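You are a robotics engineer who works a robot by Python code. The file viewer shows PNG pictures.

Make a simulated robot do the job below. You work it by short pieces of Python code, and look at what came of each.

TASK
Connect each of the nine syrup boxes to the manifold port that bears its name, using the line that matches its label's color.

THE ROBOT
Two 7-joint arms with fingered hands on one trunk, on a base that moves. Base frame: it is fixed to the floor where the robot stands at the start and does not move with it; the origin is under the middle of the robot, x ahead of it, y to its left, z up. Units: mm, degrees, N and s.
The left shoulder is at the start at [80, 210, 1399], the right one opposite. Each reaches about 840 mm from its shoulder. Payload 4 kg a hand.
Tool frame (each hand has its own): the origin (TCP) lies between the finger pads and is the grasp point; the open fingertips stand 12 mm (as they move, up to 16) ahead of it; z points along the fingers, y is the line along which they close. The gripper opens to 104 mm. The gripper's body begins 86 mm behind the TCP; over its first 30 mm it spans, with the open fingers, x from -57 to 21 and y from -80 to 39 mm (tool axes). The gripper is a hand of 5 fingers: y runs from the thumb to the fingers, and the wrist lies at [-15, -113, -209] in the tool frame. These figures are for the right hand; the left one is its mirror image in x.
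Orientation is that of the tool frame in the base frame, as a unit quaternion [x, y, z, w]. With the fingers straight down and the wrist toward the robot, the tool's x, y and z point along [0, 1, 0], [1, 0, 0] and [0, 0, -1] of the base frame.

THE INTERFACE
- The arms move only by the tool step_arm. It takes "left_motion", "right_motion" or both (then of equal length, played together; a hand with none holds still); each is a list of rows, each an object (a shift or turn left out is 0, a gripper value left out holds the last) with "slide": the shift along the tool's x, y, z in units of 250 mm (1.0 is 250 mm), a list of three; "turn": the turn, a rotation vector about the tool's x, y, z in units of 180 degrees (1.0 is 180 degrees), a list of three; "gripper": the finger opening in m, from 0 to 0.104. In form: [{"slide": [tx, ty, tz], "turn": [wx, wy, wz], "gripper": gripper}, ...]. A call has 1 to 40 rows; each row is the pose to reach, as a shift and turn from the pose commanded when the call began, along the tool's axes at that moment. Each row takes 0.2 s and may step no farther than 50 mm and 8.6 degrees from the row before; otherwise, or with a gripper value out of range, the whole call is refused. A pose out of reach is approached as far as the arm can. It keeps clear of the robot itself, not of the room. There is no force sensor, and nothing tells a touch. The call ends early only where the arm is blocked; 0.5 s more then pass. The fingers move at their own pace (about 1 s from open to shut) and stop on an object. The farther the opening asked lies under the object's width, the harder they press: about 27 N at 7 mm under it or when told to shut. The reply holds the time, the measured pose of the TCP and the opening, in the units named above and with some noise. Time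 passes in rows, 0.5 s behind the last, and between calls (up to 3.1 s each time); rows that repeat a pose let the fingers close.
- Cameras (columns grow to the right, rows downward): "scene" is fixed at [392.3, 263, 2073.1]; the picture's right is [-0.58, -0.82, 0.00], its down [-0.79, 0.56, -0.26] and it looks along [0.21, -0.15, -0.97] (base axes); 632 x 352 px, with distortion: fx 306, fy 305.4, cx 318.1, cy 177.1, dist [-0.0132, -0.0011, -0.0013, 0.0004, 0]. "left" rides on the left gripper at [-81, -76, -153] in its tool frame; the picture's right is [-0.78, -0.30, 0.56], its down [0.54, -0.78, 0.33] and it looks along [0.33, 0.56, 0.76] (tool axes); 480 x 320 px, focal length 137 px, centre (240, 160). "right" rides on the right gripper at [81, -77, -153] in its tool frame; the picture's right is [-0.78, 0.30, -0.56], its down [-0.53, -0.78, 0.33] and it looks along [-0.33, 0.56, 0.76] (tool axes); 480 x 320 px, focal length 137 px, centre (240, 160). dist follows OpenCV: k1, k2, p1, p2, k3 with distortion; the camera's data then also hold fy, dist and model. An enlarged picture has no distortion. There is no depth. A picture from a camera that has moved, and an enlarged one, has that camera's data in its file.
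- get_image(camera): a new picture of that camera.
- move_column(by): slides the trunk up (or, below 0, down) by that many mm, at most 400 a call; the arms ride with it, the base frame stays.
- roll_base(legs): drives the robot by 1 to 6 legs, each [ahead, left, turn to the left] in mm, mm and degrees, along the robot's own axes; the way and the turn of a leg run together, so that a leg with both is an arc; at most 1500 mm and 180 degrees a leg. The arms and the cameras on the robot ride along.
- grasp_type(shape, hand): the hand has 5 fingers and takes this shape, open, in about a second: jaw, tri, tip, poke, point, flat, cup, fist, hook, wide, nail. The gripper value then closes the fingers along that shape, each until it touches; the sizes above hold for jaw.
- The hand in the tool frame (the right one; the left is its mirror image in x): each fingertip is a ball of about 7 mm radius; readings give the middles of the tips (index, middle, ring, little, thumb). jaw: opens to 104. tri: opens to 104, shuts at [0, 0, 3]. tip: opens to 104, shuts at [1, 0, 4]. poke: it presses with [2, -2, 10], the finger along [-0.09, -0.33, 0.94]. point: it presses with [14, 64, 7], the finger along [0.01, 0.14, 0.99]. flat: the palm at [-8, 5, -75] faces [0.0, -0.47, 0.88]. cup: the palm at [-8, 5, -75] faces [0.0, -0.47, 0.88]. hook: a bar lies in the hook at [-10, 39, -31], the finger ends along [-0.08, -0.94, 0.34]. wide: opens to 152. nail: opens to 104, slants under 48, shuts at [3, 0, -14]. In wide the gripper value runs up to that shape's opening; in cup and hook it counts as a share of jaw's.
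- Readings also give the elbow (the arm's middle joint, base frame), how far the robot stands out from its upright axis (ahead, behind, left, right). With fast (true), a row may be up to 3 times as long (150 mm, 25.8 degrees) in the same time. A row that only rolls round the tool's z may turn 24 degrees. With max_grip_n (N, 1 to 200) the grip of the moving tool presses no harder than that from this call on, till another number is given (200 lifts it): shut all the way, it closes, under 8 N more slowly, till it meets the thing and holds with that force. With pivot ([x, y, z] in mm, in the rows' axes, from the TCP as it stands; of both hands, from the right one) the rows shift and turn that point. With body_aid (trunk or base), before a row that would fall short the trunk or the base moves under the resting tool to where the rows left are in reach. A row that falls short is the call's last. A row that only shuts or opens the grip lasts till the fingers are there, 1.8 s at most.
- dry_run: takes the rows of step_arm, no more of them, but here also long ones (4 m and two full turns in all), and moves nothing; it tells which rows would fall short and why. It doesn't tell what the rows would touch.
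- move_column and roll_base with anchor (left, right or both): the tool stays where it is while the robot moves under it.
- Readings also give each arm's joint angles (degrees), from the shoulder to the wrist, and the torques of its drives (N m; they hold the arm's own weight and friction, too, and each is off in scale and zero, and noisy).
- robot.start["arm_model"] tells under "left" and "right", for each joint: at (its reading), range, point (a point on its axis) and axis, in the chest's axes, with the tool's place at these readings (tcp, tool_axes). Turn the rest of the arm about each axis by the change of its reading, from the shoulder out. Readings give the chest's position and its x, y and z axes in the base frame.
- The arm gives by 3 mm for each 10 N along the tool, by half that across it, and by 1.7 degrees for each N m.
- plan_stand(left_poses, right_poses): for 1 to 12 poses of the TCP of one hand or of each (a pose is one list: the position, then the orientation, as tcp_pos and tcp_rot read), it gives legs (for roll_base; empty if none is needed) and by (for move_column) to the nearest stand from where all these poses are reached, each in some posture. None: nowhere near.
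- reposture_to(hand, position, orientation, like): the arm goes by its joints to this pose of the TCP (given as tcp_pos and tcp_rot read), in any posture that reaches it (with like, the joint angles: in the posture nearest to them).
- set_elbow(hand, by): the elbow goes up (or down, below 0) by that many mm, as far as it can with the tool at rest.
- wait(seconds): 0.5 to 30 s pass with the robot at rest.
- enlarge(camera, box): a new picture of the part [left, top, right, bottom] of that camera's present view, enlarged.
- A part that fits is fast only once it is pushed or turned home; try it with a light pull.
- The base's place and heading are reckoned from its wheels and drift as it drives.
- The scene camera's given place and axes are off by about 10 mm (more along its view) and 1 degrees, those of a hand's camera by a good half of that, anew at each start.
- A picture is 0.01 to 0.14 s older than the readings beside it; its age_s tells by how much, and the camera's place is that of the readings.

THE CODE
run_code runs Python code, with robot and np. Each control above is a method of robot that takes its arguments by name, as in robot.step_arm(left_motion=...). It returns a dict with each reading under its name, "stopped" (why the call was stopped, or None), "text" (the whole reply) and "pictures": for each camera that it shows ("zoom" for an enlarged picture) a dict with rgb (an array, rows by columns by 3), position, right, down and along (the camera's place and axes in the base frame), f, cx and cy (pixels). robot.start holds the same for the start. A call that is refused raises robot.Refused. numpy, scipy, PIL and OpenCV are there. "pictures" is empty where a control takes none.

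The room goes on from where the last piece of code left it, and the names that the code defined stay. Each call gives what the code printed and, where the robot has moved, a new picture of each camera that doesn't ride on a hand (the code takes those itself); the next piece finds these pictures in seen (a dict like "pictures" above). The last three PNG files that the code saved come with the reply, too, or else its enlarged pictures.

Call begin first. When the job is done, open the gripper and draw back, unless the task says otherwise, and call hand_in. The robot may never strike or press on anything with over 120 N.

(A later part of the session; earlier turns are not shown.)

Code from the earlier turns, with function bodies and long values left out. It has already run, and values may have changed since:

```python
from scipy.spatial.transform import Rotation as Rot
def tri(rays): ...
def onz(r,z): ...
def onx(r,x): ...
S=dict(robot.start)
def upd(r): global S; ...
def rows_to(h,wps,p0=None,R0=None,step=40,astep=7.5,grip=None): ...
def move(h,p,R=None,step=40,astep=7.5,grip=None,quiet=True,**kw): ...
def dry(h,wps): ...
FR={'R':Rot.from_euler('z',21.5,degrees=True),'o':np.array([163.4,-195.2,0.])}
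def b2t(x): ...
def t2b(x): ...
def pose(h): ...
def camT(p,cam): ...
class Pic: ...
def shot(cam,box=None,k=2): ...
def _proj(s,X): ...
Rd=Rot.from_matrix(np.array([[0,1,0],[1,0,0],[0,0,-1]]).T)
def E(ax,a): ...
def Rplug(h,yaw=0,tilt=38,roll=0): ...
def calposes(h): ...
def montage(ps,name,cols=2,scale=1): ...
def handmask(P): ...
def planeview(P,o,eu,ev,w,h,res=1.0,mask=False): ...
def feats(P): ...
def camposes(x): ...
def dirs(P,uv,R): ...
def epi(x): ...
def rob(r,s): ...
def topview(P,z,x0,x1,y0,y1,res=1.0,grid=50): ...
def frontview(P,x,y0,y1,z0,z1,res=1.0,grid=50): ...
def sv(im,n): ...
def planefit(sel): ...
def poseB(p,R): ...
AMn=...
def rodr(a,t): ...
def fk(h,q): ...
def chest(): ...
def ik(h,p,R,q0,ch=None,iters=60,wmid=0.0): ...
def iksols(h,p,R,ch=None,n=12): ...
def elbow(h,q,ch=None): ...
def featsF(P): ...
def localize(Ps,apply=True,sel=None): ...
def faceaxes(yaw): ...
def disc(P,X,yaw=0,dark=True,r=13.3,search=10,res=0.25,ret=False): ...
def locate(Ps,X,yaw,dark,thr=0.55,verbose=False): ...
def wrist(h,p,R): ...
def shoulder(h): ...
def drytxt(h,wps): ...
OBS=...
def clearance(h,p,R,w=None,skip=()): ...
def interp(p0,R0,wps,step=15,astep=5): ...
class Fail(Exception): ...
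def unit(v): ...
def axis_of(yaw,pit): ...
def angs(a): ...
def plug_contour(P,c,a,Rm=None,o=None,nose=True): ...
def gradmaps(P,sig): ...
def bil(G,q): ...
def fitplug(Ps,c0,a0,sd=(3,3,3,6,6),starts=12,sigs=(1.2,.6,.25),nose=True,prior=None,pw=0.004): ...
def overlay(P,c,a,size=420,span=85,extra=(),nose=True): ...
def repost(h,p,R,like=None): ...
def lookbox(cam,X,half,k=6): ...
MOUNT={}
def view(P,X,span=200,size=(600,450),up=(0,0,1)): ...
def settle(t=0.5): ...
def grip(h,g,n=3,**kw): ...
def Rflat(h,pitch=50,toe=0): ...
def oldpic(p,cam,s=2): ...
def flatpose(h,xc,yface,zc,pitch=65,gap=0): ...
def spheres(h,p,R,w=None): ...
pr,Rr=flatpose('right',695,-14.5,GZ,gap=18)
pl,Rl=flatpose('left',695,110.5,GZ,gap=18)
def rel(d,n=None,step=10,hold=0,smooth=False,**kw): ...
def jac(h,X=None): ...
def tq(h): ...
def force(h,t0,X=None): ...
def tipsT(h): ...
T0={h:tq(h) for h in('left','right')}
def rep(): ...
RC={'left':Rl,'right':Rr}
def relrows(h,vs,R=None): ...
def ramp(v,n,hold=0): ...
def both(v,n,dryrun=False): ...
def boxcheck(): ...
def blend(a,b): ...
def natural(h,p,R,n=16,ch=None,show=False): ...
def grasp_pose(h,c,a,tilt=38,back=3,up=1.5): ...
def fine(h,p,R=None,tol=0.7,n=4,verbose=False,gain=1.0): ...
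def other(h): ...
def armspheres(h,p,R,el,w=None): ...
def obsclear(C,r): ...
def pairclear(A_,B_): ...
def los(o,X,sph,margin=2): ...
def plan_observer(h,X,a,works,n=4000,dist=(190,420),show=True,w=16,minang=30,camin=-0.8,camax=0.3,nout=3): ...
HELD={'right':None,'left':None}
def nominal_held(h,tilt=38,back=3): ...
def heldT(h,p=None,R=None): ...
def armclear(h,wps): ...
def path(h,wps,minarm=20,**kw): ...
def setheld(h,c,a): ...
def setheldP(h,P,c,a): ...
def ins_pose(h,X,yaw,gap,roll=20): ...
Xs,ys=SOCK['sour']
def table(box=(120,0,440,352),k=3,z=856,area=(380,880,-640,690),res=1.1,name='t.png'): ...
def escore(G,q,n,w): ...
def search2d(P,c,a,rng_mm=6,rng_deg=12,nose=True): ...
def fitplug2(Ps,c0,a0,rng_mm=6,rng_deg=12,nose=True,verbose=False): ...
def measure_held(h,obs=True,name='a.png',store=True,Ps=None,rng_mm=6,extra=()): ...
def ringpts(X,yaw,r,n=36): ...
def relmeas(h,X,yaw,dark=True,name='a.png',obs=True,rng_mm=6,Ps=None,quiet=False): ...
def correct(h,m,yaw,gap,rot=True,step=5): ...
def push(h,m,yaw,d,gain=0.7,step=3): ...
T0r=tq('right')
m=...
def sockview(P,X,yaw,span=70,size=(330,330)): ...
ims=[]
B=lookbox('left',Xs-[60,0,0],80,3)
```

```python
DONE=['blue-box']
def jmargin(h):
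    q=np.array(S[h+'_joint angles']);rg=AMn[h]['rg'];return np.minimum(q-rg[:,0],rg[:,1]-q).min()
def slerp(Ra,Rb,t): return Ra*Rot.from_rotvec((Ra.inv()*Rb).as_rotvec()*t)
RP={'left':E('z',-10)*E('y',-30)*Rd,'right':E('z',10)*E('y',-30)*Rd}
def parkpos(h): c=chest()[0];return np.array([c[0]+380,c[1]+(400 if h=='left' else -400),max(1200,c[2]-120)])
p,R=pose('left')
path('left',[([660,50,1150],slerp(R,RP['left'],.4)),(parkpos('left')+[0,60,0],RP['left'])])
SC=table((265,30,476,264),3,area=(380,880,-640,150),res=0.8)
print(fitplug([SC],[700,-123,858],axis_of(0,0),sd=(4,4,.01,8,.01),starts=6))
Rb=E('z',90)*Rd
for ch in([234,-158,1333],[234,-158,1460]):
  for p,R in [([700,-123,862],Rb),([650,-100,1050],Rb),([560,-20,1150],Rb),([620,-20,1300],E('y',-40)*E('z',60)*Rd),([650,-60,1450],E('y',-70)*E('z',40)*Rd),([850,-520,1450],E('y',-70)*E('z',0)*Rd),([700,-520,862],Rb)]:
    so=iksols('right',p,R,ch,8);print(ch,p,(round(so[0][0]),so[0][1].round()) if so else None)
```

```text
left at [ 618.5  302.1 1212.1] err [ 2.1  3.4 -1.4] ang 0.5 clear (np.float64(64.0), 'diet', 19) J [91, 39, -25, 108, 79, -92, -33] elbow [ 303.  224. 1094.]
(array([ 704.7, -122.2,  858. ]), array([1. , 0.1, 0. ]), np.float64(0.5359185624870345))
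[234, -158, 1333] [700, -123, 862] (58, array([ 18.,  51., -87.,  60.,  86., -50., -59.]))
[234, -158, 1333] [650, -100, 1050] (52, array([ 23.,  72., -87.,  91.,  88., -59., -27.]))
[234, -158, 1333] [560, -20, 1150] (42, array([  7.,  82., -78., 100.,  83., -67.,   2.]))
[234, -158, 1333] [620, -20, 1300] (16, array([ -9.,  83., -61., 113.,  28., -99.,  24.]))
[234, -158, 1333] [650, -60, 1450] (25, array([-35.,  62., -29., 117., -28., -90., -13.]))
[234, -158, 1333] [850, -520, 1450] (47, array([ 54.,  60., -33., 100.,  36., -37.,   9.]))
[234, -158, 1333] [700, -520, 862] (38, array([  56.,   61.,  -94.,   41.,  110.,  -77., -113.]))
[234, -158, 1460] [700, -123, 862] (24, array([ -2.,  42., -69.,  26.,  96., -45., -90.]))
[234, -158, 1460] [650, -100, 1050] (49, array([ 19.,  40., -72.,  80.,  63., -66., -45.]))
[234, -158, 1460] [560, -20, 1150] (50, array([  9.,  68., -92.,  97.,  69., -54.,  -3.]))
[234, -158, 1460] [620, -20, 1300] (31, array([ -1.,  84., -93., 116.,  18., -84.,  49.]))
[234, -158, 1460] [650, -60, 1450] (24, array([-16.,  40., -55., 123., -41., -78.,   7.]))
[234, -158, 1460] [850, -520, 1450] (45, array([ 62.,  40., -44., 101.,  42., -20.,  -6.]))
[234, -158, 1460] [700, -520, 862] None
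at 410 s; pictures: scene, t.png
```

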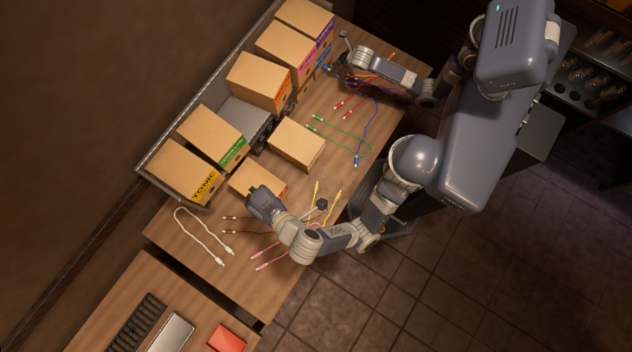

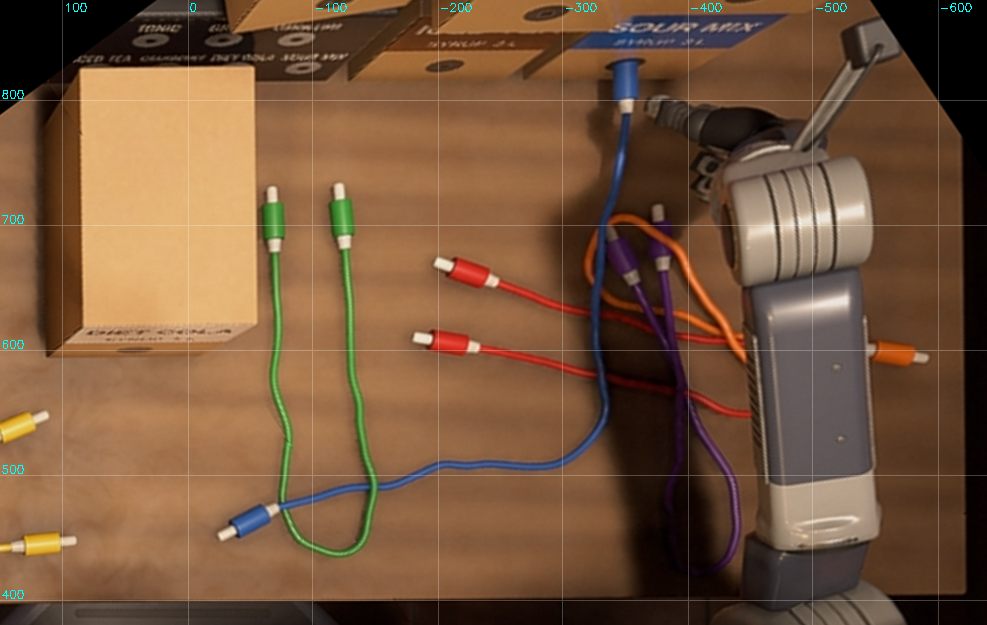

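```python
def gpose(h,c,a,tilt=38,kind='a',back=3,up=1.5):
    yaw=angs(a)[0]
    R=Rplug(h,yaw,tilt) if kind=='a' else Rplug(h,yaw+180,-tilt)
    return np.array(c)-axis_of(yaw,0)*back+[0,0,up]-R.apply([0,0,3.8]),R
def goto(h,p,R,grip_=None,via=(),margin=18,**kw):
    """free-air move; falls back on a reposture when the arm would fall short or ends near a joint limit"""
    try: path(h,list(via)+[(p,R)],grip=grip_,quiet=True,**kw)
    except Fail as e:
        if 'fall short' not in str(e): raise
        print('  (reposture:',str(e)[:90],')')
        q=natural(h,p,R)
        if q is None: raise
        repost(h,p,R,q)
    if jmargin(h)<margin or (b2t(S[h+'_elbow'])-chest()[0])[1]*(1 if h=='left' else -1)<90:
        q=natural(h,p,R);rg=AMn[h]['rg']
        if q is not None and np.abs(q-np.array(S[h+'_joint angles'])).max()>25 and clearance(h,p,R)[0]>45: repost(h,p,R,q)
def pick(h,c,yaw,tilt=38,kind='a',back=3,hover=40,opening=0.034,lift=25,name='a.png',zfix=858.,skip=(),minclear=8):
    a=axis_of(yaw,0);c=np.array([c[0],c[1],zfix])
    pg,Rg=gpose(h,c,a,tilt,kind,back)
    path(h,[(pg+[0,0,hover],Rg)],grip=opening,quiet=True,step=25,skip=skip,minclear=minclear)
    t=drytxt(h,[(pg,Rg)])
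    if 'every row' not in t: raise Fail(t)
    A=lookbox(h,c+a*8,40)
    u,s=search2d(A,c,a,8,15);q=[onz(A.ray(*v),zfix) for v in u];a=unit(q[2]-q[0]);c=q[1]-a*14
    u,s=search2d(A,c,a,1.5,3);q=[onz(A.ray(*v),zfix) for v in u];a=unit(q[2]-q[0]);c=q[1]-a*14
    print('plug',c,'yaw %.1f score %.2f'%(angs(a)[0],s));ims=[overlay(A,c,a,size=330)]
    if s<0.25: montage(ims,name);raise Fail('poor fit')
    pg,Rg=gpose(h,c,a,tilt,kind,back)
    cl=clearance(h,pg,Rg,opening*1000,('table',)+tuple(skip))
    if cl[0]<4: raise Fail('clearance %s'%(cl,))
    move(h,pg+[0,0,9],Rg,step=12);fine(h,pg+[0,0,6],Rg,tol=1.3,n=2)
    move(h,pg,Rg,step=5);e=pose(h)[0]-pg
    if abs(e[2])>1.5 or np.linalg.norm(e)>2.5: fine(h,pg,Rg,tol=1,n=1,gain=.7);e=pose(h)[0]-pg
    grip(h,0.022,1);w=grip(h,0.0,4)
    HELD[h]=(Rg.inv().apply(c-pg),Rg.inv().apply(a))
    rel({h:[0,0,lift]},step=8,hold=1)
    c1,a1=heldT(h);A=lookbox(h,c1+a1*8,40);ims.append(overlay(A,c1,a1,size=330));montage(ims,name,2)
    print('grasp err',e,'w',w,S[h+'_gripper_width'],'J',np.round(S[h+'_joint angles']).astype(int).tolist())
p,R=pose('right')
path('right',[(p+[-50,0,70],R)])
goto('right',[690,-200,1020],Rb,0.034)
pick('right',[704.7,-122.2],3,tilt=0,kind='b',back=0)
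```

```text
right at [ 708.5 -335.2 1029.1] err [ 0.2 -0.4 -0.8] ang 0.0 clear (np.float64(55.6), 'grape', 20) J [-8, 12, -12, 113, -27, -103, 116] elbow [ 355. -369. 1038.]
  (reposture: right hand would fall short: row 2, 3 (row 2: joint 7 at its end (1 is at the shoulder); s )
right at [ 690.1 -199.9 1019.2] J [36, 61, -81, 87, 87, -70, -47] elbow [ 513. -546. 1187.]
plug [ 702.6 -124.7  858. ] yaw 12.9 score 0.28
Traceback (most recent call last):
  File "code56", line 43, in <module>
    pick('right',[704.7,-122.2],3,tilt=0,kind='b',back=0)
    ~~~~^^^^^^^^^^^^^^^^^^^^^^^^^^^^^^^^^^^^^^^^^^^^^^^^^
  File "code56", line 31, in pick
    if cl[0]<4: raise Fail('clearance %s'%(cl,))
                ^^^^^^^^^^^^^^^^^^^^^^^^^^^^^^^^
Fail: clearance (np.float64(-3.4), 'cran', 19)
at 422 s; pictures: scene, 420_zoom.png
```

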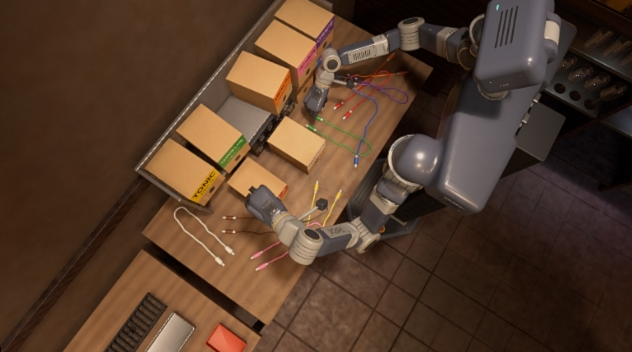

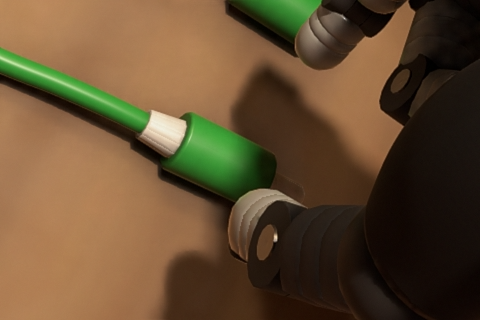

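```python
def pick(h,c,yaw,tilt=38,kind='a',back=3,hover=36,opening=0.034,lift=25,name='a.png',zfix=858.,skip=(),minclear=8,srch=(7,12),go=True,minscore=0.3):
    a=axis_of(yaw,0);c=np.array([c[0],c[1],zfix])
    pg,Rg=gpose(h,c,a,tilt,kind,back)
    cv=Rg.apply(MOUNT[h][0]);hv=cv/cv[2]*hover
    path(h,[(pg+hv,Rg)],grip=opening,quiet=True,step=25,skip=skip,minclear=minclear)
    t=drytxt(h,[(pg,Rg)])
    if 'every row' not in t: raise Fail(t)
    A=lookbox(h,c+a*8,40)
    u,s=search2d(A,c,a,*srch);q=[onz(A.ray(*v),zfix) for v in u];a=unit(q[2]-q[0]);c=q[1]-a*14
    u,s=search2d(A,c,a,1.5,3);q=[onz(A.ray(*v),zfix) for v in u];a=unit(q[2]-q[0]);c=q[1]-a*14
    print('plug',c,'yaw %.1f score %.2f'%(angs(a)[0],s));ims=[overlay(A,c,a,size=330)];montage(ims,name,1)
    if s<minscore: raise Fail('poor fit')
    if not go: return c,a
    pg,Rg=gpose(h,c,a,tilt,kind,back)
    cl=clearance(h,pg,Rg,opening*1000,('table',)+tuple(skip))
    if cl[0]<4: raise Fail('clearance %s'%(cl,))
    move(h,pg+[0,0,20],Rg,step=12);move(h,pg+[0,0,7],Rg,step=8);fine(h,pg+[0,0,6],Rg,tol=1.6,n=2,gain=.8)
    move(h,pg,Rg,step=5);e=pose(h)[0]-pg
    if abs(e[2])>1.5 or np.linalg.norm(e)>2.5: fine(h,pg,Rg,tol=1,n=1,gain=.7);e=pose(h)[0]-pg
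    grip(h,0.022,1);w=grip(h,0.0,4)
    HELD[h]=(Rg.inv().apply(c-pg),Rg.inv().apply(a))
    rel({h:[0,0,lift]},step=8,hold=1)
    c1,a1=heldT(h);A=lookbox(h,c1+a1*8,40);ims.append(overlay(A,c1,a1,size=330));montage(ims,name,2)
    print('grasp err',e,'w',w,S[h+'_gripper_width'],'J',np.round(S[h+'_joint angles']).astype(int).tolist())
pick('right',[704.7,-122.2],3,tilt=14,kind='b',back=0,srch=(4,6))
```

```text
plug [ 703.1 -124.2  858. ] yaw 6.8 score 0.45
grasp err [-0.3  2.1 -0.8] w 16.7 16.7 J [25, 48, -89, 74, 72, -46, -60]
at 437 s; pictures: scene, a.png
```

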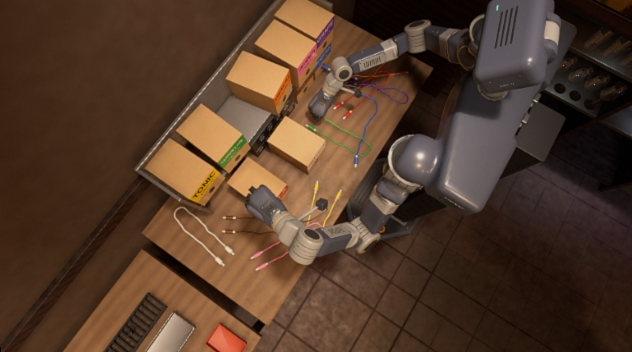

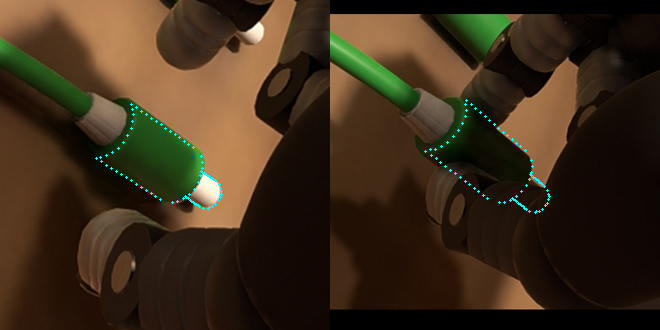

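```python
print(S['right_fingertips'])
p,R=pose('right')
path('right',[(p+[-25,0,80],R),([600,-80,1060],E('y',-30)*E('z',85)*Rd),([520,20,1120],E('z',10)*E('y',-40)*E('z',70)*Rd)],step=25)
print(S['right_gripper_width'])
B=lookbox('left',[480,-60,900],120,2);sv(view(B,[480,-60,930],520,(700,560)),'b.png')
A=shot('right',None,1).save('a.png')
```

```text
[[0.8, 11.6, 2.5], [-8.4, -4.0, -57.5], [-25.3, -5.2, -65.5], [-36.6, -5.2, -70.7], [0.3, -12.8, 1.5]]
right at [ 520.2   19.6 1120.9] err [ 0.2 -0.4  0.9] ang 0.3 clear (np.float64(40.6), 'table', 0) J [-12, 48, -82, 119, -2, -85, 16] elbow [ 536. -344. 1133.]
14.6
at 444 s; pictures: scene, b.png, a.png
```

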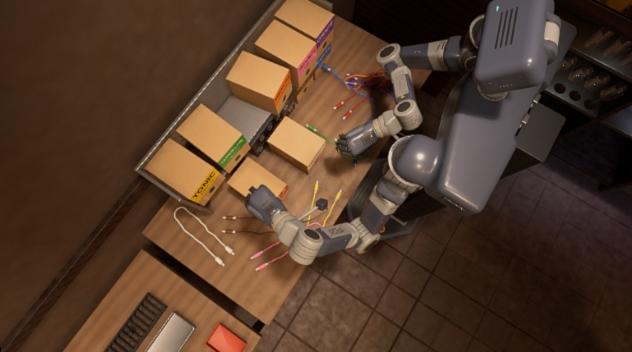

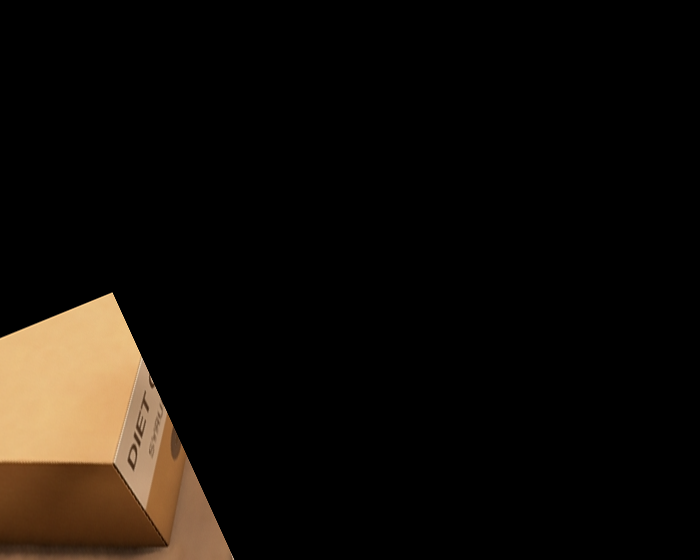

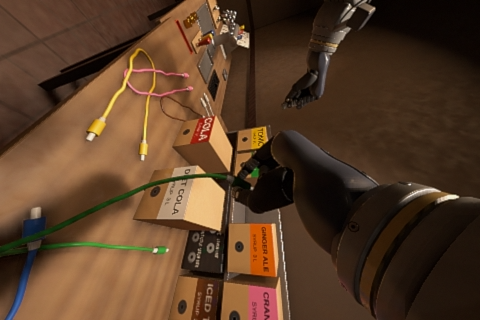

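```python
goto('left',[560,330,1100],E('z',-25)*E('y',-5)*Rd)
B=lookbox('left',[480,-60,900],120,3);sv(view(B,[480,-60,950],560,(700,560)),'b.png')
```

```text
at 454 s; pictures: scene, b.png
```

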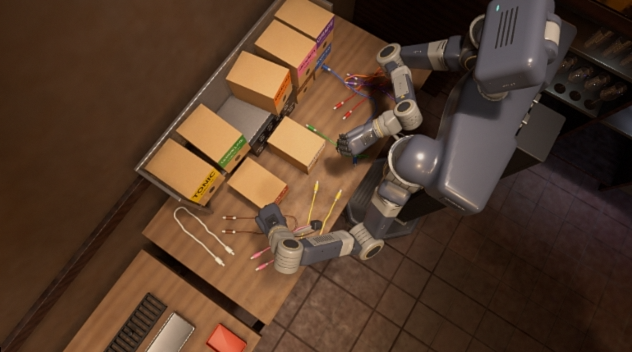

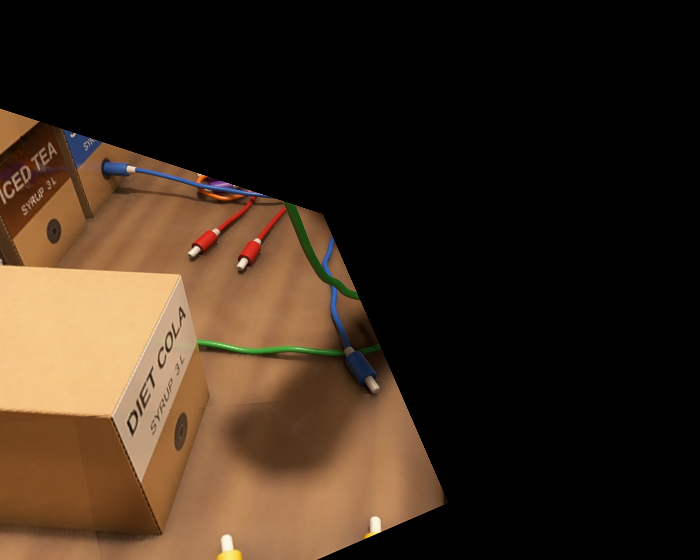

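```python
path('right',[([560,90,1250],E('z',15)*E('y',-55)*E('z',55)*Rd)],step=20)
B=lookbox('left',[520,-30,900],120,3);v1=view(B,[520,-30,930],460,(560,460))
path('right',[([620,20,1400],E('z',15)*E('y',-65)*E('z',45)*Rd)],step=20)
B=lookbox('left',[560,-30,900],120,3);v2=view(B,[560,-30,930],460,(560,460))
montage([v1,v2],'b.png',2);print(S['right_gripper_width'])
```

```text
right at [ 561.7   90.8 1248.1] err [ 1.7  0.8 -1.9] ang 0.1 clear (np.float64(154.3), 'diet', 1) J [-27, 62, -70, 108, -9, -85, 20] elbow [ 558. -274. 1185.]
right at [ 618.6   18.3 1400.2] err [-1.4 -1.7  0.2] ang 0.3 clear (np.float64(250.2), 'ginger', 1) J [-18, 75, -56, 116, -1, -87, 13] elbow [ 594. -301. 1246.]
11.9
at 468 s; pictures: scene, b.png
```

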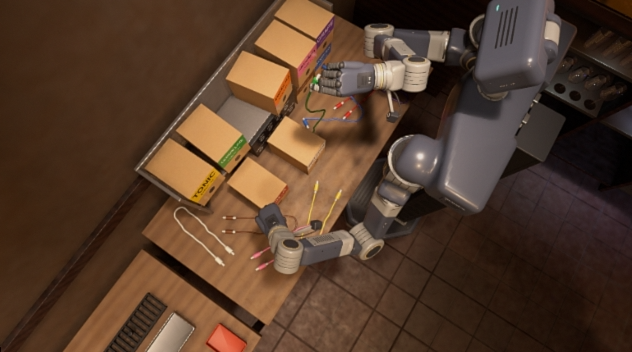

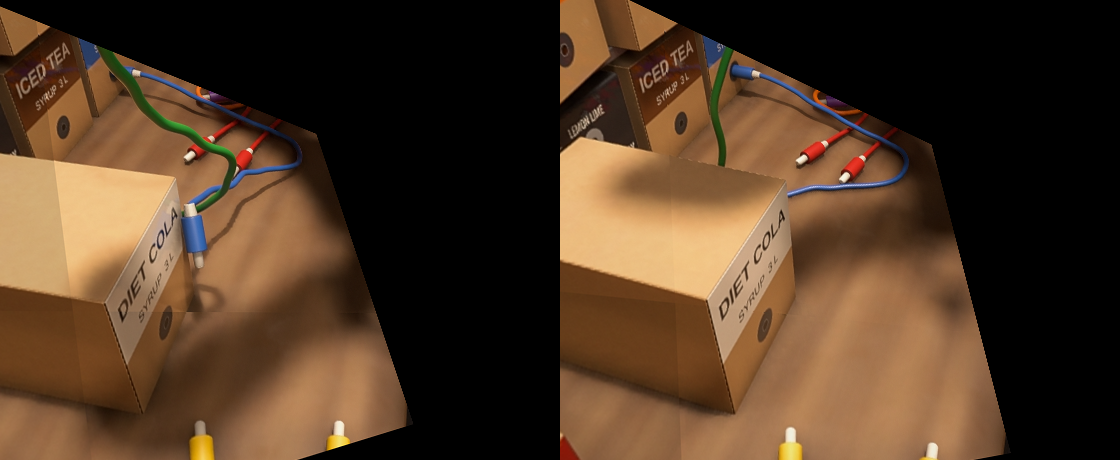

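```python
P=lookbox('scene',[680,-80,900],53,6);P.save('a.png')
A=lookbox('right',pose('right')[0],40);A2=shot('right',None,1);montage([A,A2],'b.png',2)
```

```text
at 475 s; pictures: a.png, b.png
```

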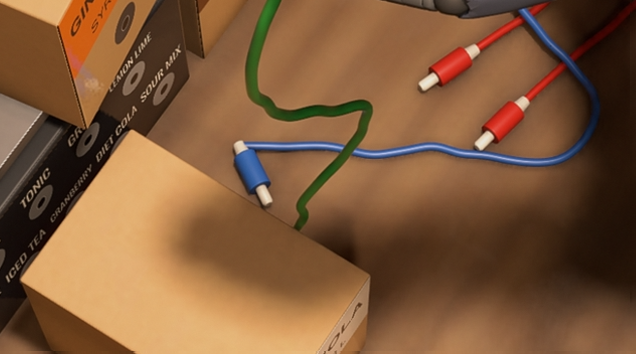

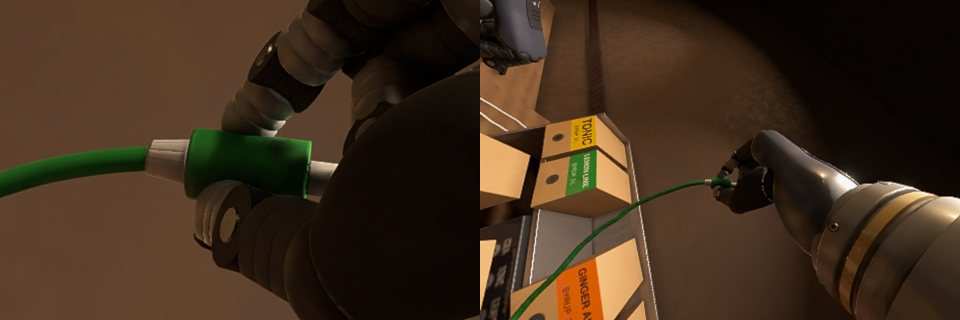

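```python
Rh=E('y',-70)*E('z',45)*Rd
path('right',[([640,-60,1490],Rh)],step=20)
path('right',[([740,-500,1490],E('z',-10)*Rh),([880,-510,1490],E('z',-15)*E('y',-70)*E('z',30)*Rd)],step=30)
settle(1.5)
A=shot('right',None,2).save('a.png');print(S['right_gripper_width'])
```

```text
right at [ 641.7  -59.2 1490.5] err [1.7 0.8 0.5] ang 0.1 clear (np.float64(307.2), 'ginger', 1) J [-16, 89, -47, 114, 0, -102, 6] elbow [ 605. -300. 1318.]
right at [ 877.3 -512.3 1486.2] err [-2.7 -2.3 -3.8] ang 0.3 clear (np.float64(274.5), 'sideR', 20) J [23, 64, 2, 94, 32, -59, -42] elbow [ 556. -475. 1186.]
12.0
at 492 s; pictures: scene, a.png
```

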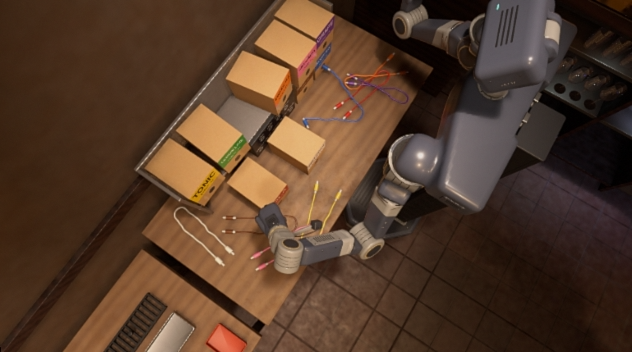

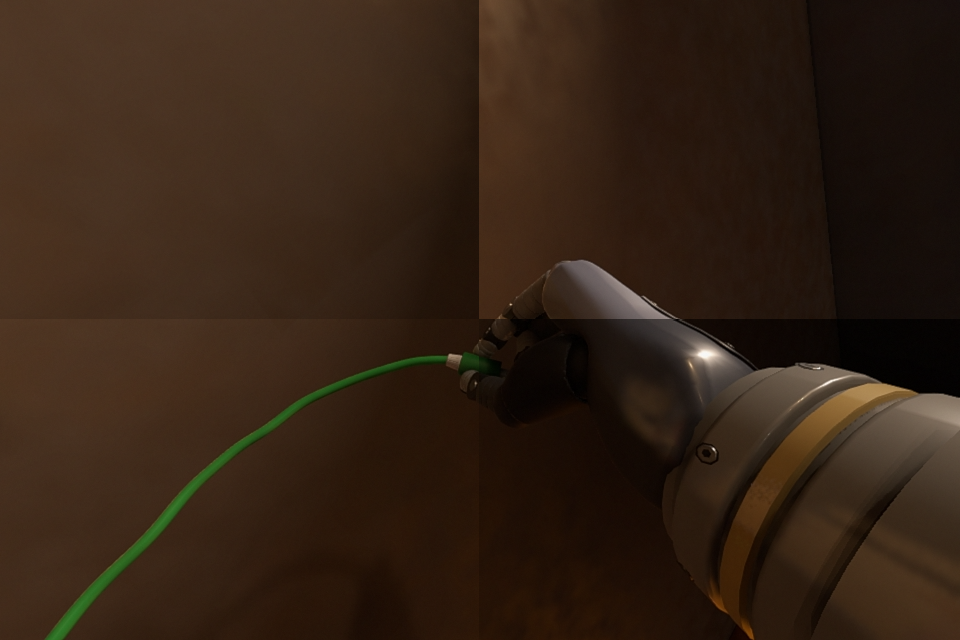

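```python
for R in (E('y',-45)*E('z',75)*Rd,E('y',-35)*E('z',75)*Rd):
    print(drytxt('right',[([800,-520,1470],R)]))
path('right',[([800,-520,1470],E('y',-45)*E('z',75)*Rd)],step=20,astep=5)
settle(1)
A=shot('right',None,1);P=lookbox('scene',[800,-520,900],80,4);montage([A,P],'a.png',2)
```

```text
every row is in reach
every row is in reach
right at [ 799.7 -518.2 1471. ] err [-0.3  1.8  1. ] ang 0.6 clear (np.float64(280.2), 'sideR', 20) J [42, 93, -5, 61, 73, -107, -76] elbow [ 538. -573. 1331.]
at 504 s; pictures: scene, a.png
```

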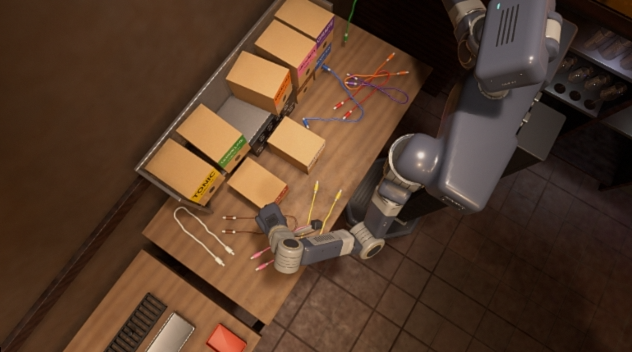

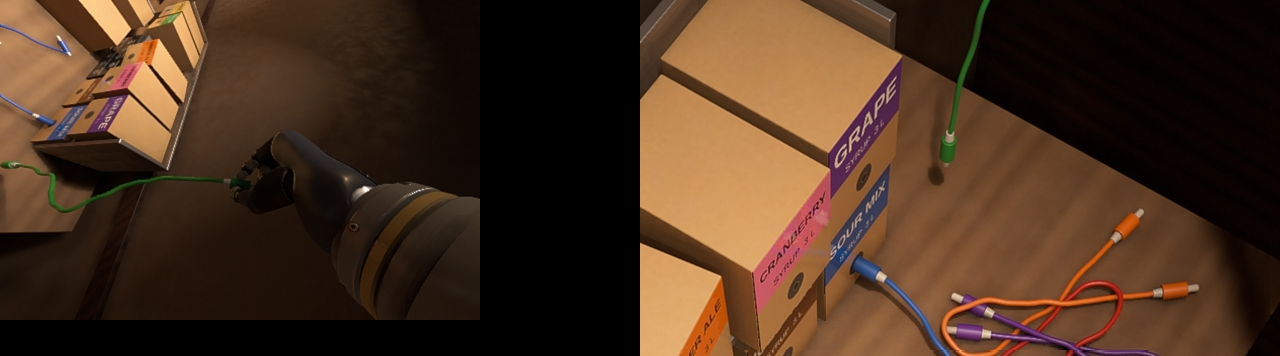

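```python
print(tri([P.ray(307,150),A.ray(10,165)]))
R1=E('y',-45)*E('z',75)*Rd;Rf=Rplug('right',180,-14)
wps=[([920,-535,1470],R1),([920,-535,1410],R1),([820,-530,1290],R1),([710,-540,1130],slerp(R1,Rf,.5)),([700,-565,1000],Rf)]
print(drytxt('right',wps+[([750,-570,866],Rf)]))
path('right',wps,step=25,astep=5)
A=shot('right',None,1);P=lookbox('scene',[750,-520,900],80,4);montage([A,P],'a.png',2)
```

```text
(array([ 796.9, -481.2,  927.6]), array([0.8, 0.8]))
right hand would fall short: row 1 (row 1: the arm would meet the robot's body; short by 20.0 mm and 0.0 degrees; another posture of the arm reaches the last pose; with body_aid the robot looks for a place from which the rows are in reach)
Traceback (most recent call last):
  File "code64", line 6, in <module>
    path('right',wps,step=25,astep=5)
    ~~~~^^^^^^^^^^^^^^^^^^^^^^^^^^^^^
  File "code44", line 13, in path
    return _path(h,wps,**kw)
  File "code20", line 35, in path
    if 'every row is in reach' not in t: raise Fail(t)
                                         ^^^^^^^^^^^^^
Fail: right hand would fall short: row 1 (row 1: the arm would meet the robot's body; short by 20.0 mm and 0.0 degrees; another posture of the arm reaches the last pose; with body_aid the robot looks for a place from which the rows are in reach)
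at 507 s; pictures: scene
```

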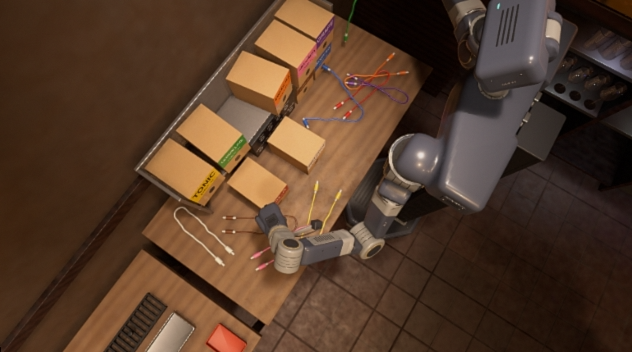

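```python
R1=E('y',-60)*E('z',55)*Rd
wps=[([900,-540,1450],R1),([905,-540,1395],R1),([820,-535,1280],slerp(R1,Rf,.2)),([710,-540,1130],slerp(R1,Rf,.6)),([700,-565,1000],Rf)]
print(drytxt('right',wps+[([750,-570,866],Rf)]))
path('right',wps,step=25,astep=5)
A=shot('right',None,1);P=lookbox('scene',[750,-520,900],80,4);montage([A,P],'a.png',2)
```

```text
every row is in reach
right at [ 698.5 -566.4 1001.5] err [-1.5 -1.4  1.5] ang 0.3 clear (np.float64(121.1), 'sideR', 0) J [62, 47, -39, 66, 69, -106, -110] elbow [ 398. -563. 1115.]
at 520 s; pictures: scene, a.png
```

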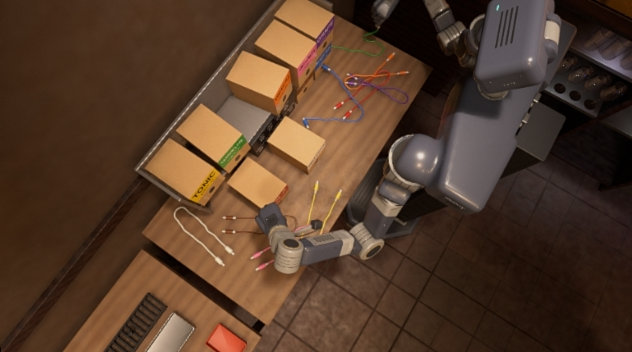

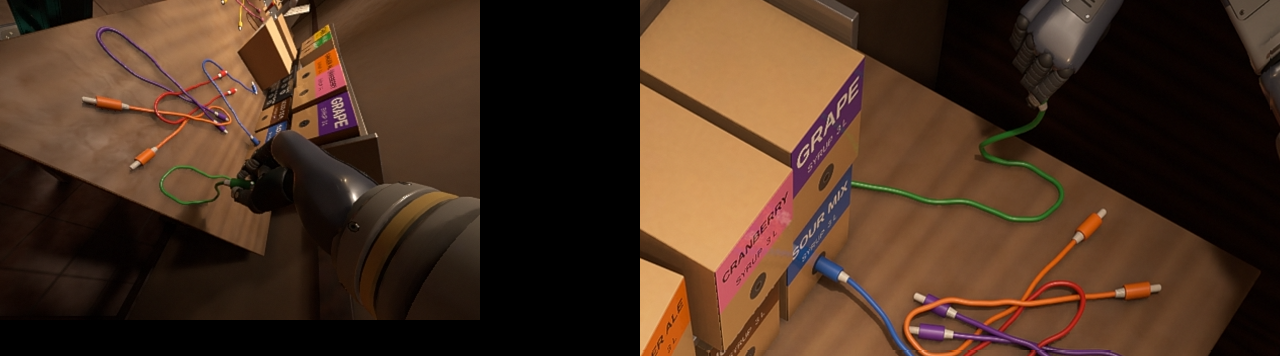

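```python
def place(h,c,yaw,tilt,kind,via=(),opening=0.032,skip=()):
    pg,Rg=gpose(h,[c[0],c[1],858],axis_of(yaw,0),tilt,kind,0,2.5)
    path(h,list(via)+[(pg+[0,0,15],Rg)],step=20,astep=5,skip=skip,quiet=True)
    move(h,pg,Rg,step=5);print('place err',pose(h)[0]-pg)
    grip(h,opening,5);rel({h:[0,0,45]},step=10);HELD[h]=None
place('right',[775,-545],10,14,'b')
goto('right',[680,-520,1020],Rplug('right',180,-14))
A=shot('right',None,2);sv(topview(A,856,520,1030,-660,-380,0.8,50),'a.png')
SC=table((265,30,476,264),3,area=(380,880,-640,150),res=0.8)
```

```text
right at [ 777.1 -545.3  870.7] err [ 3.  -0.2  6.5] ang 0.7 J [38.2, 58.7, -39.6, 14.6, 71.5, -86.7, -141.1]
place err [ 3.  -0.2  6.5]
right at [ 680.2 -518.9 1021.1] J [78, 58, -73, 80, 93, -89, -97] elbow [ 350. -621. 1170.]
at 541 s; pictures: scene, a.png, t.png
```

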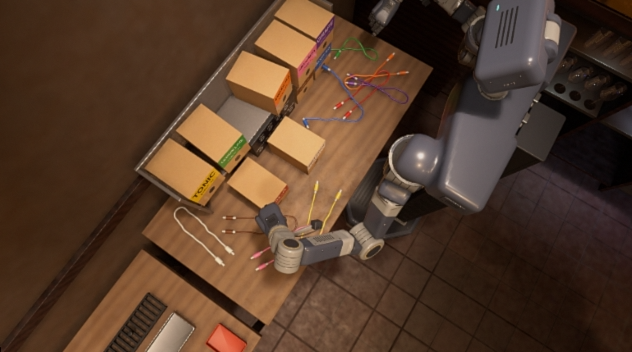

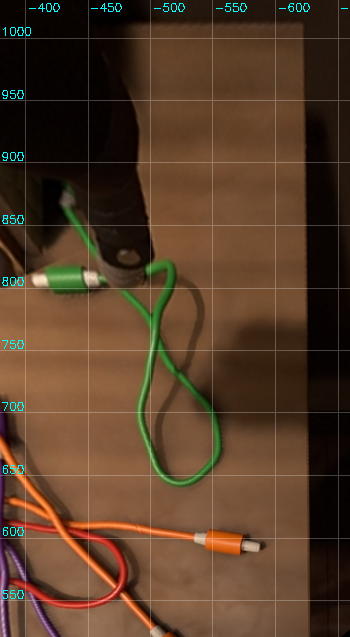

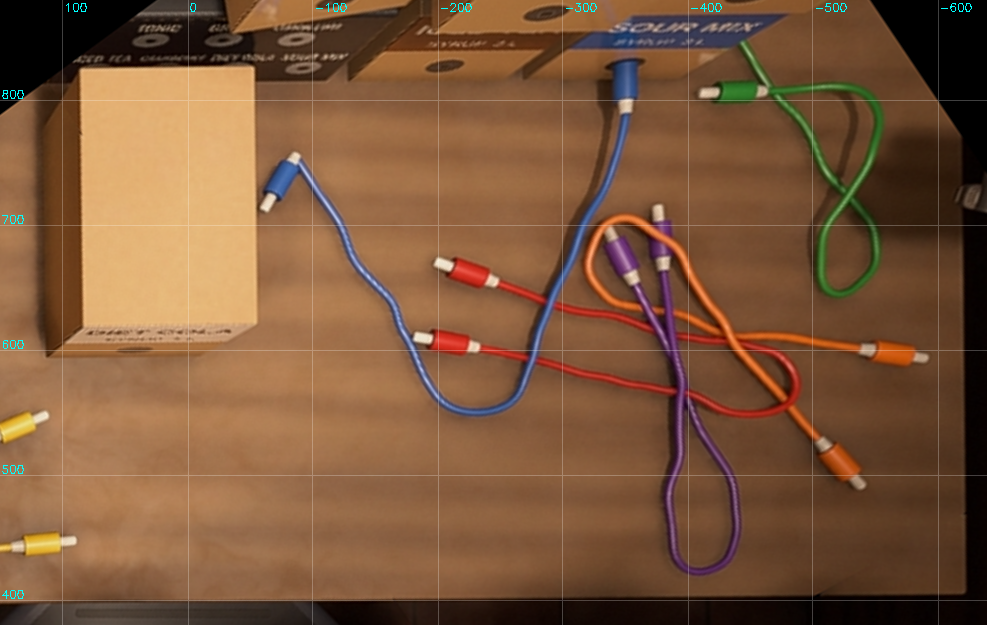

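```python
def parkboth():
    for h in('right','left'):
        p,R=pose(h)
        if p[2]<1100: goto(h,[min(p[0],680),p[1],1130],R)
        goto(h,parkpos(h),RP[h])
def stand(x,y,z=None,loc=True):
    c=chest()[0]
    if z is not None and z>c[2]+5: upd(robot.move_column(by=float(z-c[2])))
    hd=S['robot x, y, heading'][2]-FR['R'].as_euler('zyx',degrees=True)[0]
    d=E('z',-hd).apply([x-c[0],y-c[1],0])
    if np.linalg.norm(d)>10: upd(robot.roll_base(legs=[[float(d[0]),float(d[1]),float(-hd) if abs(hd)>1.5 else 0.]]))
    c=chest()[0]
    if z is not None and z<c[2]-5: upd(robot.move_column(by=float(z-c[2])))
    if loc: relocal()
    print('chest',chest()[0])
def relocal():
    Ps=[]
    for h in('left','right'):
        p,R=pose(h);Ps.append(lookbox(h,[812,np.clip(p[1]*.6,-200,200),1050],120,2))
    try: localize(Ps)
    except Exception as e: print('localize failed',e)
parkboth()
stand(140,-10,1360)
for h in('left','right'): upd(robot.grasp_type(shape='flat',hand=h))
SC=lookbox('scene',[690,48,950],80,4);sv(topview(SC,982,560,840,-60,160,0.5,20),'a.png')
```

```text
drift [0.42, -3.76, -0.05] n 403 med 0.20
chest [ 139.7   -6.9 1359.8]
at 560 s; pictures: scene, a.png
```

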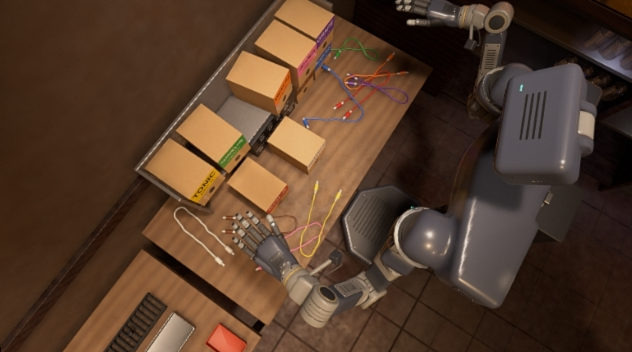

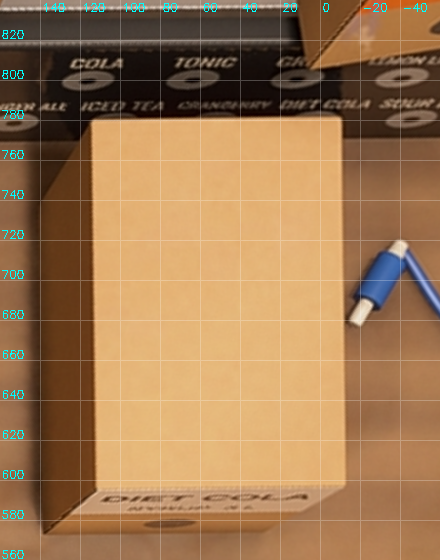

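```python
def take_box(xc,yc,gz=917,above=110,sq=40):
    global RC,T0,Rl,Rr
    pr,Rr=flatpose('right',xc,yc-62.5,gz,gap=18);pl,Rl=flatpose('left',xc,yc+62.5,gz,gap=18)
    goto('right',pr+[-30,-60,above+30],Rr);goto('left',pl+[-30,50,above+50],Rl)
    path('right',[(pr+[0,-5,above-40],Rr),(pr,Rr)],step=25);path('left',[(pl+[0,0,above],Rl),(pl,Rl)],step=25)
    fine('right',pr,Rr,tol=1.5,n=2);fine('left',pl,Rl,tol=1.5,n=2)
    RC={'left':Rl,'right':Rr}
    squeeze(10);T0={h:tq(h) for h in RC};squeeze(sq-10);rep()
def squeeze(d):
    upd(robot.step_arm(**{h+'_motion':relrows(h,ramp([0,s*d,0],max(3,int(abs(d)/3)),1),RC[h]) for h,s in(('left',-1),('right',1))}))
take_box(683,50.5)
print(both([-185,-60,0],20,True).split('\n')[0])
```

```text
right at [665.7  27.6 975.3] err [1.5 1.6 0.6] ang 0.2 clear (np.float64(14.3), 'diet', 8) J [17, 24, -49, 83, 28, -66, 116] elbow [ 320. -266. 1084.]
left at [664.6  74.4 975. ] err [ 0.4 -0.7  0.3] ang 0.2 clear (np.float64(14.3), 'diet', 8) J [35, 19, -44, 88, 35, -73, 93] elbow [ 279.  258. 1072.]
   left [666.3  48.6 974.8] rot [1.  0.  1.9] tips y [121.9 119.6 117.5 118.  121.1] z 915.4 F [ 11.5 -29.   -6.7]
   right [667.7  53.  976.8] rot [-1.   0.1 -1.7] tips y [-16.4 -17.9 -17.6 -16.4 -17.7] z 917.6 F [ 3.8 21.4 -2.9]
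every row is in reach
at 576 s; pictures: scene
```

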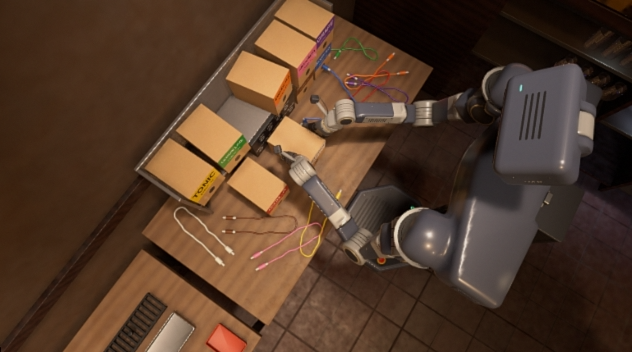

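```python
def boxview(name='a.png'):
    A2=shot('left',None,1);B2=shot('right',None,1)
    c=(tipsT('left').mean(0)+tipsT('right').mean(0))/2
    ar=(round(c[0]-150),round(c[0]+150),round(c[1]-150),round(c[1]+150))
    P=lookbox('scene',c,80,4)
    montage([blend(topview(A2,982,*ar,0.7,20),topview(B2,982,*ar,0.7,20)),topview(P,856,*ar,0.7,20)],name,2)
squeeze(3)
both([-30,-42,2],12);rep();boxview()
```

```text
left [640.7  11.5 974.7] rot [ 1.1 -0.1  2.5] tips y [82.2 82.  80.2 79.1 81.9] z 915.3 F [ 10.1 -45.7  -5.5]
   right [640.4  14.6 976.1] rot [-1.1 -0.1 -1.7] tips y [-55.8 -55.2 -54.6 -54.3 -54.6] z 917.6 F [-4.6 23.4  3. ]
at 581 s; pictures: scene, a.png
```

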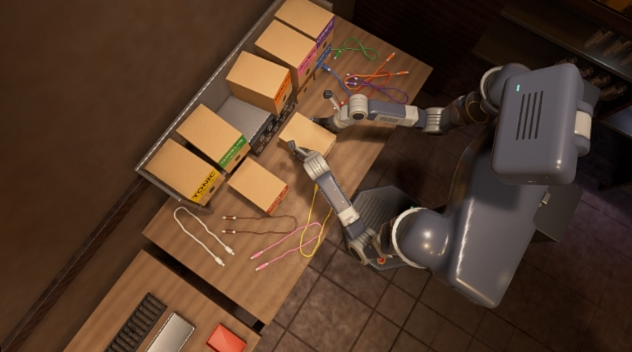

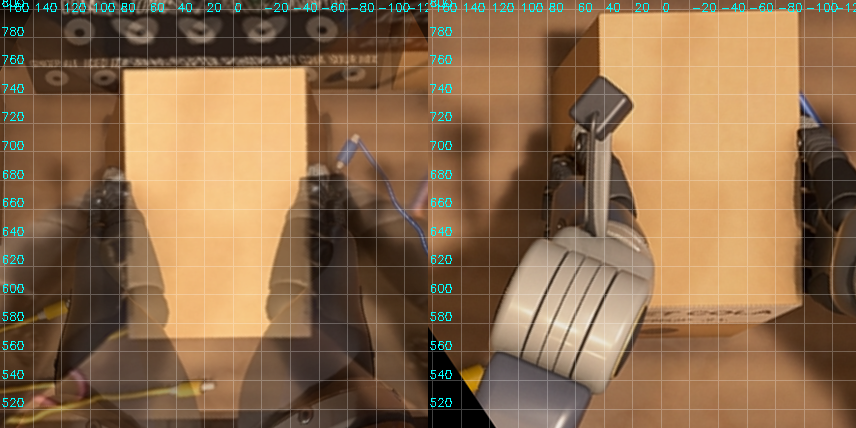

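```python
both([-85,-5,0],16);rep()
both([-70,-15,0],14);rep();boxview()
```

```text
left [556.    3.7 975.4] rot [ 1.  -0.   1.8] tips y [73.1 73.9 72.6 76.9 74.5] z 916.1 F [ -8.  -34.3   2.4]
   right [557.6   6.3 977. ] rot [-2.  -0.7 -1.1] tips y [-64.6 -64.4 -64.1 -64.  -63.3] z 919.7 F [-16.   24.7   3.7]
   left [484.2 -10.4 974.6] rot [ 1.4 -0.3  1.9] tips y [58.8 58.8 59.  57.8 60.4] z 916.0 F [-17.8 -34.5  10.2]
   right [485.9  -8.1 977.5] rot [-2.2 -0.7 -1.3] tips y [-77.7 -79.2 -78.7 -77.3 -77.5] z 920.3 F [-20.8  26.9   7.1]
at 588 s; pictures: scene, a.png
```

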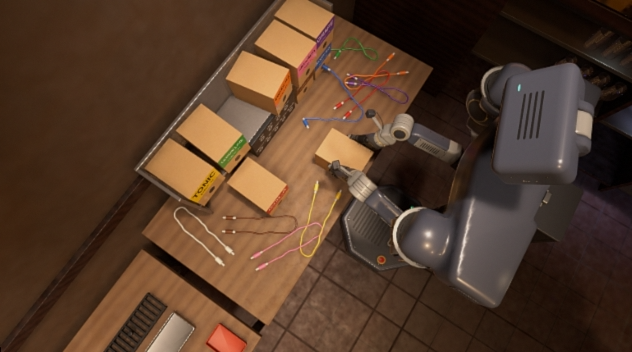

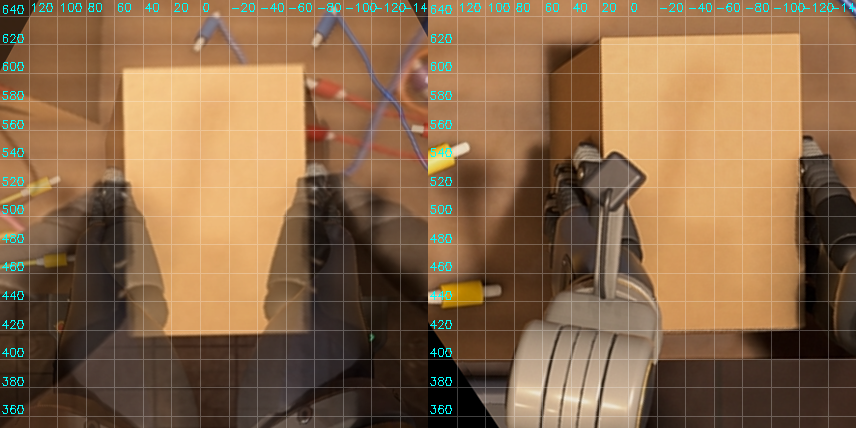

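```python
both([-10,0,0],4);both([3,0,0],2)
squeeze(-45)
OBS['diet']=([406,-75,850],[595,53,982])
for h,s in(('left',1),('right',-1)):
    p,R=pose(h);path(h,[(p+[10,s*30,60],R),(p+[60,s*150,130],R)],minclear=3,quiet=True)
    upd(robot.grasp_type(shape='tip',hand=h));grip(h,0.034,1)
stand(200,-10,1360,loc=False)
goto('left',[700,130,1060],E('z',-10)*E('y',-25)*Rd)
goto('right',[700,-160,1060],E('z',15)*E('y',-25)*Rd)
relocal()
A=lookbox('left',[816,25,915],80,4);B=lookbox('right',[816,25,915],80,4)
montage([frontview(A,817,-125,175,850,990,0.3,0),frontview(B,817,-125,175,850,990,0.3,0)],'a.png',1)
```

```text
chest [ 203.3   -9.9 1359.6]
drift [-0.14, 1.13, -0.11] n 175 med 0.28
at 614 s; pictures: scene, a.png
```

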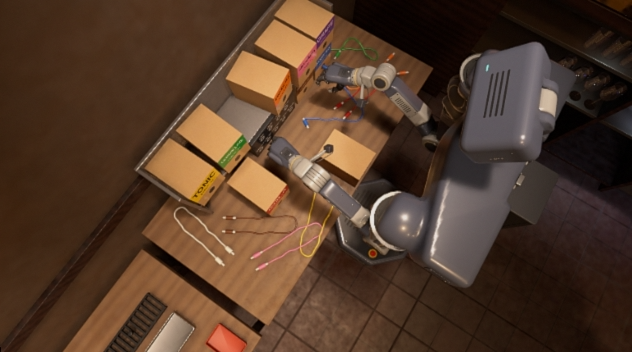

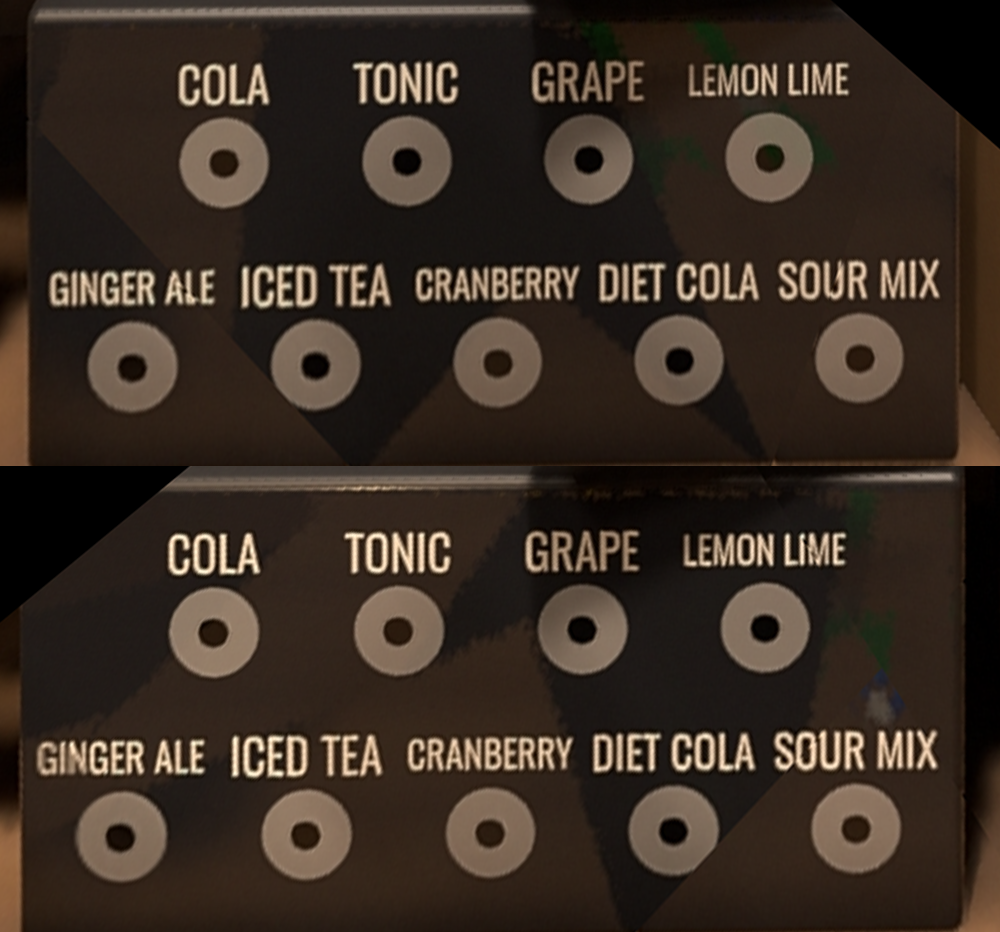

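```python
PORT={}
for k,y,z in [('cola',107,942),('tonic',53,942),('grape',-1,942),('lemon',-55,942),('ginger',134,882),('tea',80,882),('cran',26,882),('diet',-28,882),('sour',-82,882)]:
    PORT[k]=np.array([816.8-0.0105*y,y,z]);print(k,locate([A,B],PORT[k],.6,False))
def findplug(c,yaw,P=None,rng_mm=10,rng_deg=18,z=858.):
    c=np.array([c[0],c[1],z]);a=axis_of(yaw,0)
    if P is None: P=lookbox('scene',c,53)
    for sr in((rng_mm,rng_deg),(1.5,3)):
        u,s=search2d(P,c,a,*sr);q=[onz(P.ray(*v),z) for v in u];a=unit(q[2]-q[0]);c=q[1]-a*14
    print('found',c,'yaw %.1f score %.2f'%(angs(a)[0],s));return c,angs(a)[0]
goto('left',[620,260,1130],E('z',-25)*E('y',-10)*Rd)
c,yw=findplug([737,-73],152)
goto('right',[700,-110,980],Rplug('right',150,0),0.034)
pick('right',c,yw,tilt=0,back=2,srch=(4,6),lift=15)
```

```text
cola (array([813. , 107.3, 944.1]), array([0.4, 0.4]))
tonic (array([813.8,  53.2, 944. ]), array([0.5, 0.5]))
grape (array([814.6,  -0.9, 943.8]), array([0.5, 0.5]))
lemon (array([815.2, -54.9, 943.8]), array([0.5, 0.5]))
ginger (array([812.8, 134.4, 884. ]), array([0.4, 0.4]))
tea (array([813.3,  80.2, 884.1]), array([0.5, 0.5]))
cran (array([814.2,  26.3, 883.8]), array([0.5, 0.5]))
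diet (array([814.5, -27.7, 884.2]), array([0.4, 0.4]))
sour (array([815.4, -81.9, 883.8]), array([0.5, 0.5]))
left at [ 620.6  261.  1131. ] J [85, 36, -63, 122, 58, -85, -15] elbow [ 275.  367. 1109.]
found [735.2 -74.  858. ] yaw 148.4 score 0.60
plug [734.7 -73.5 858. ] yaw 148.4 score 0.57
grasp err [ 0.7 -1.2  0.7] w 9.1 9.1 J [17, 29, -38, 62, 45, -60, -50]
at 630 s; pictures: scene, a.png
```

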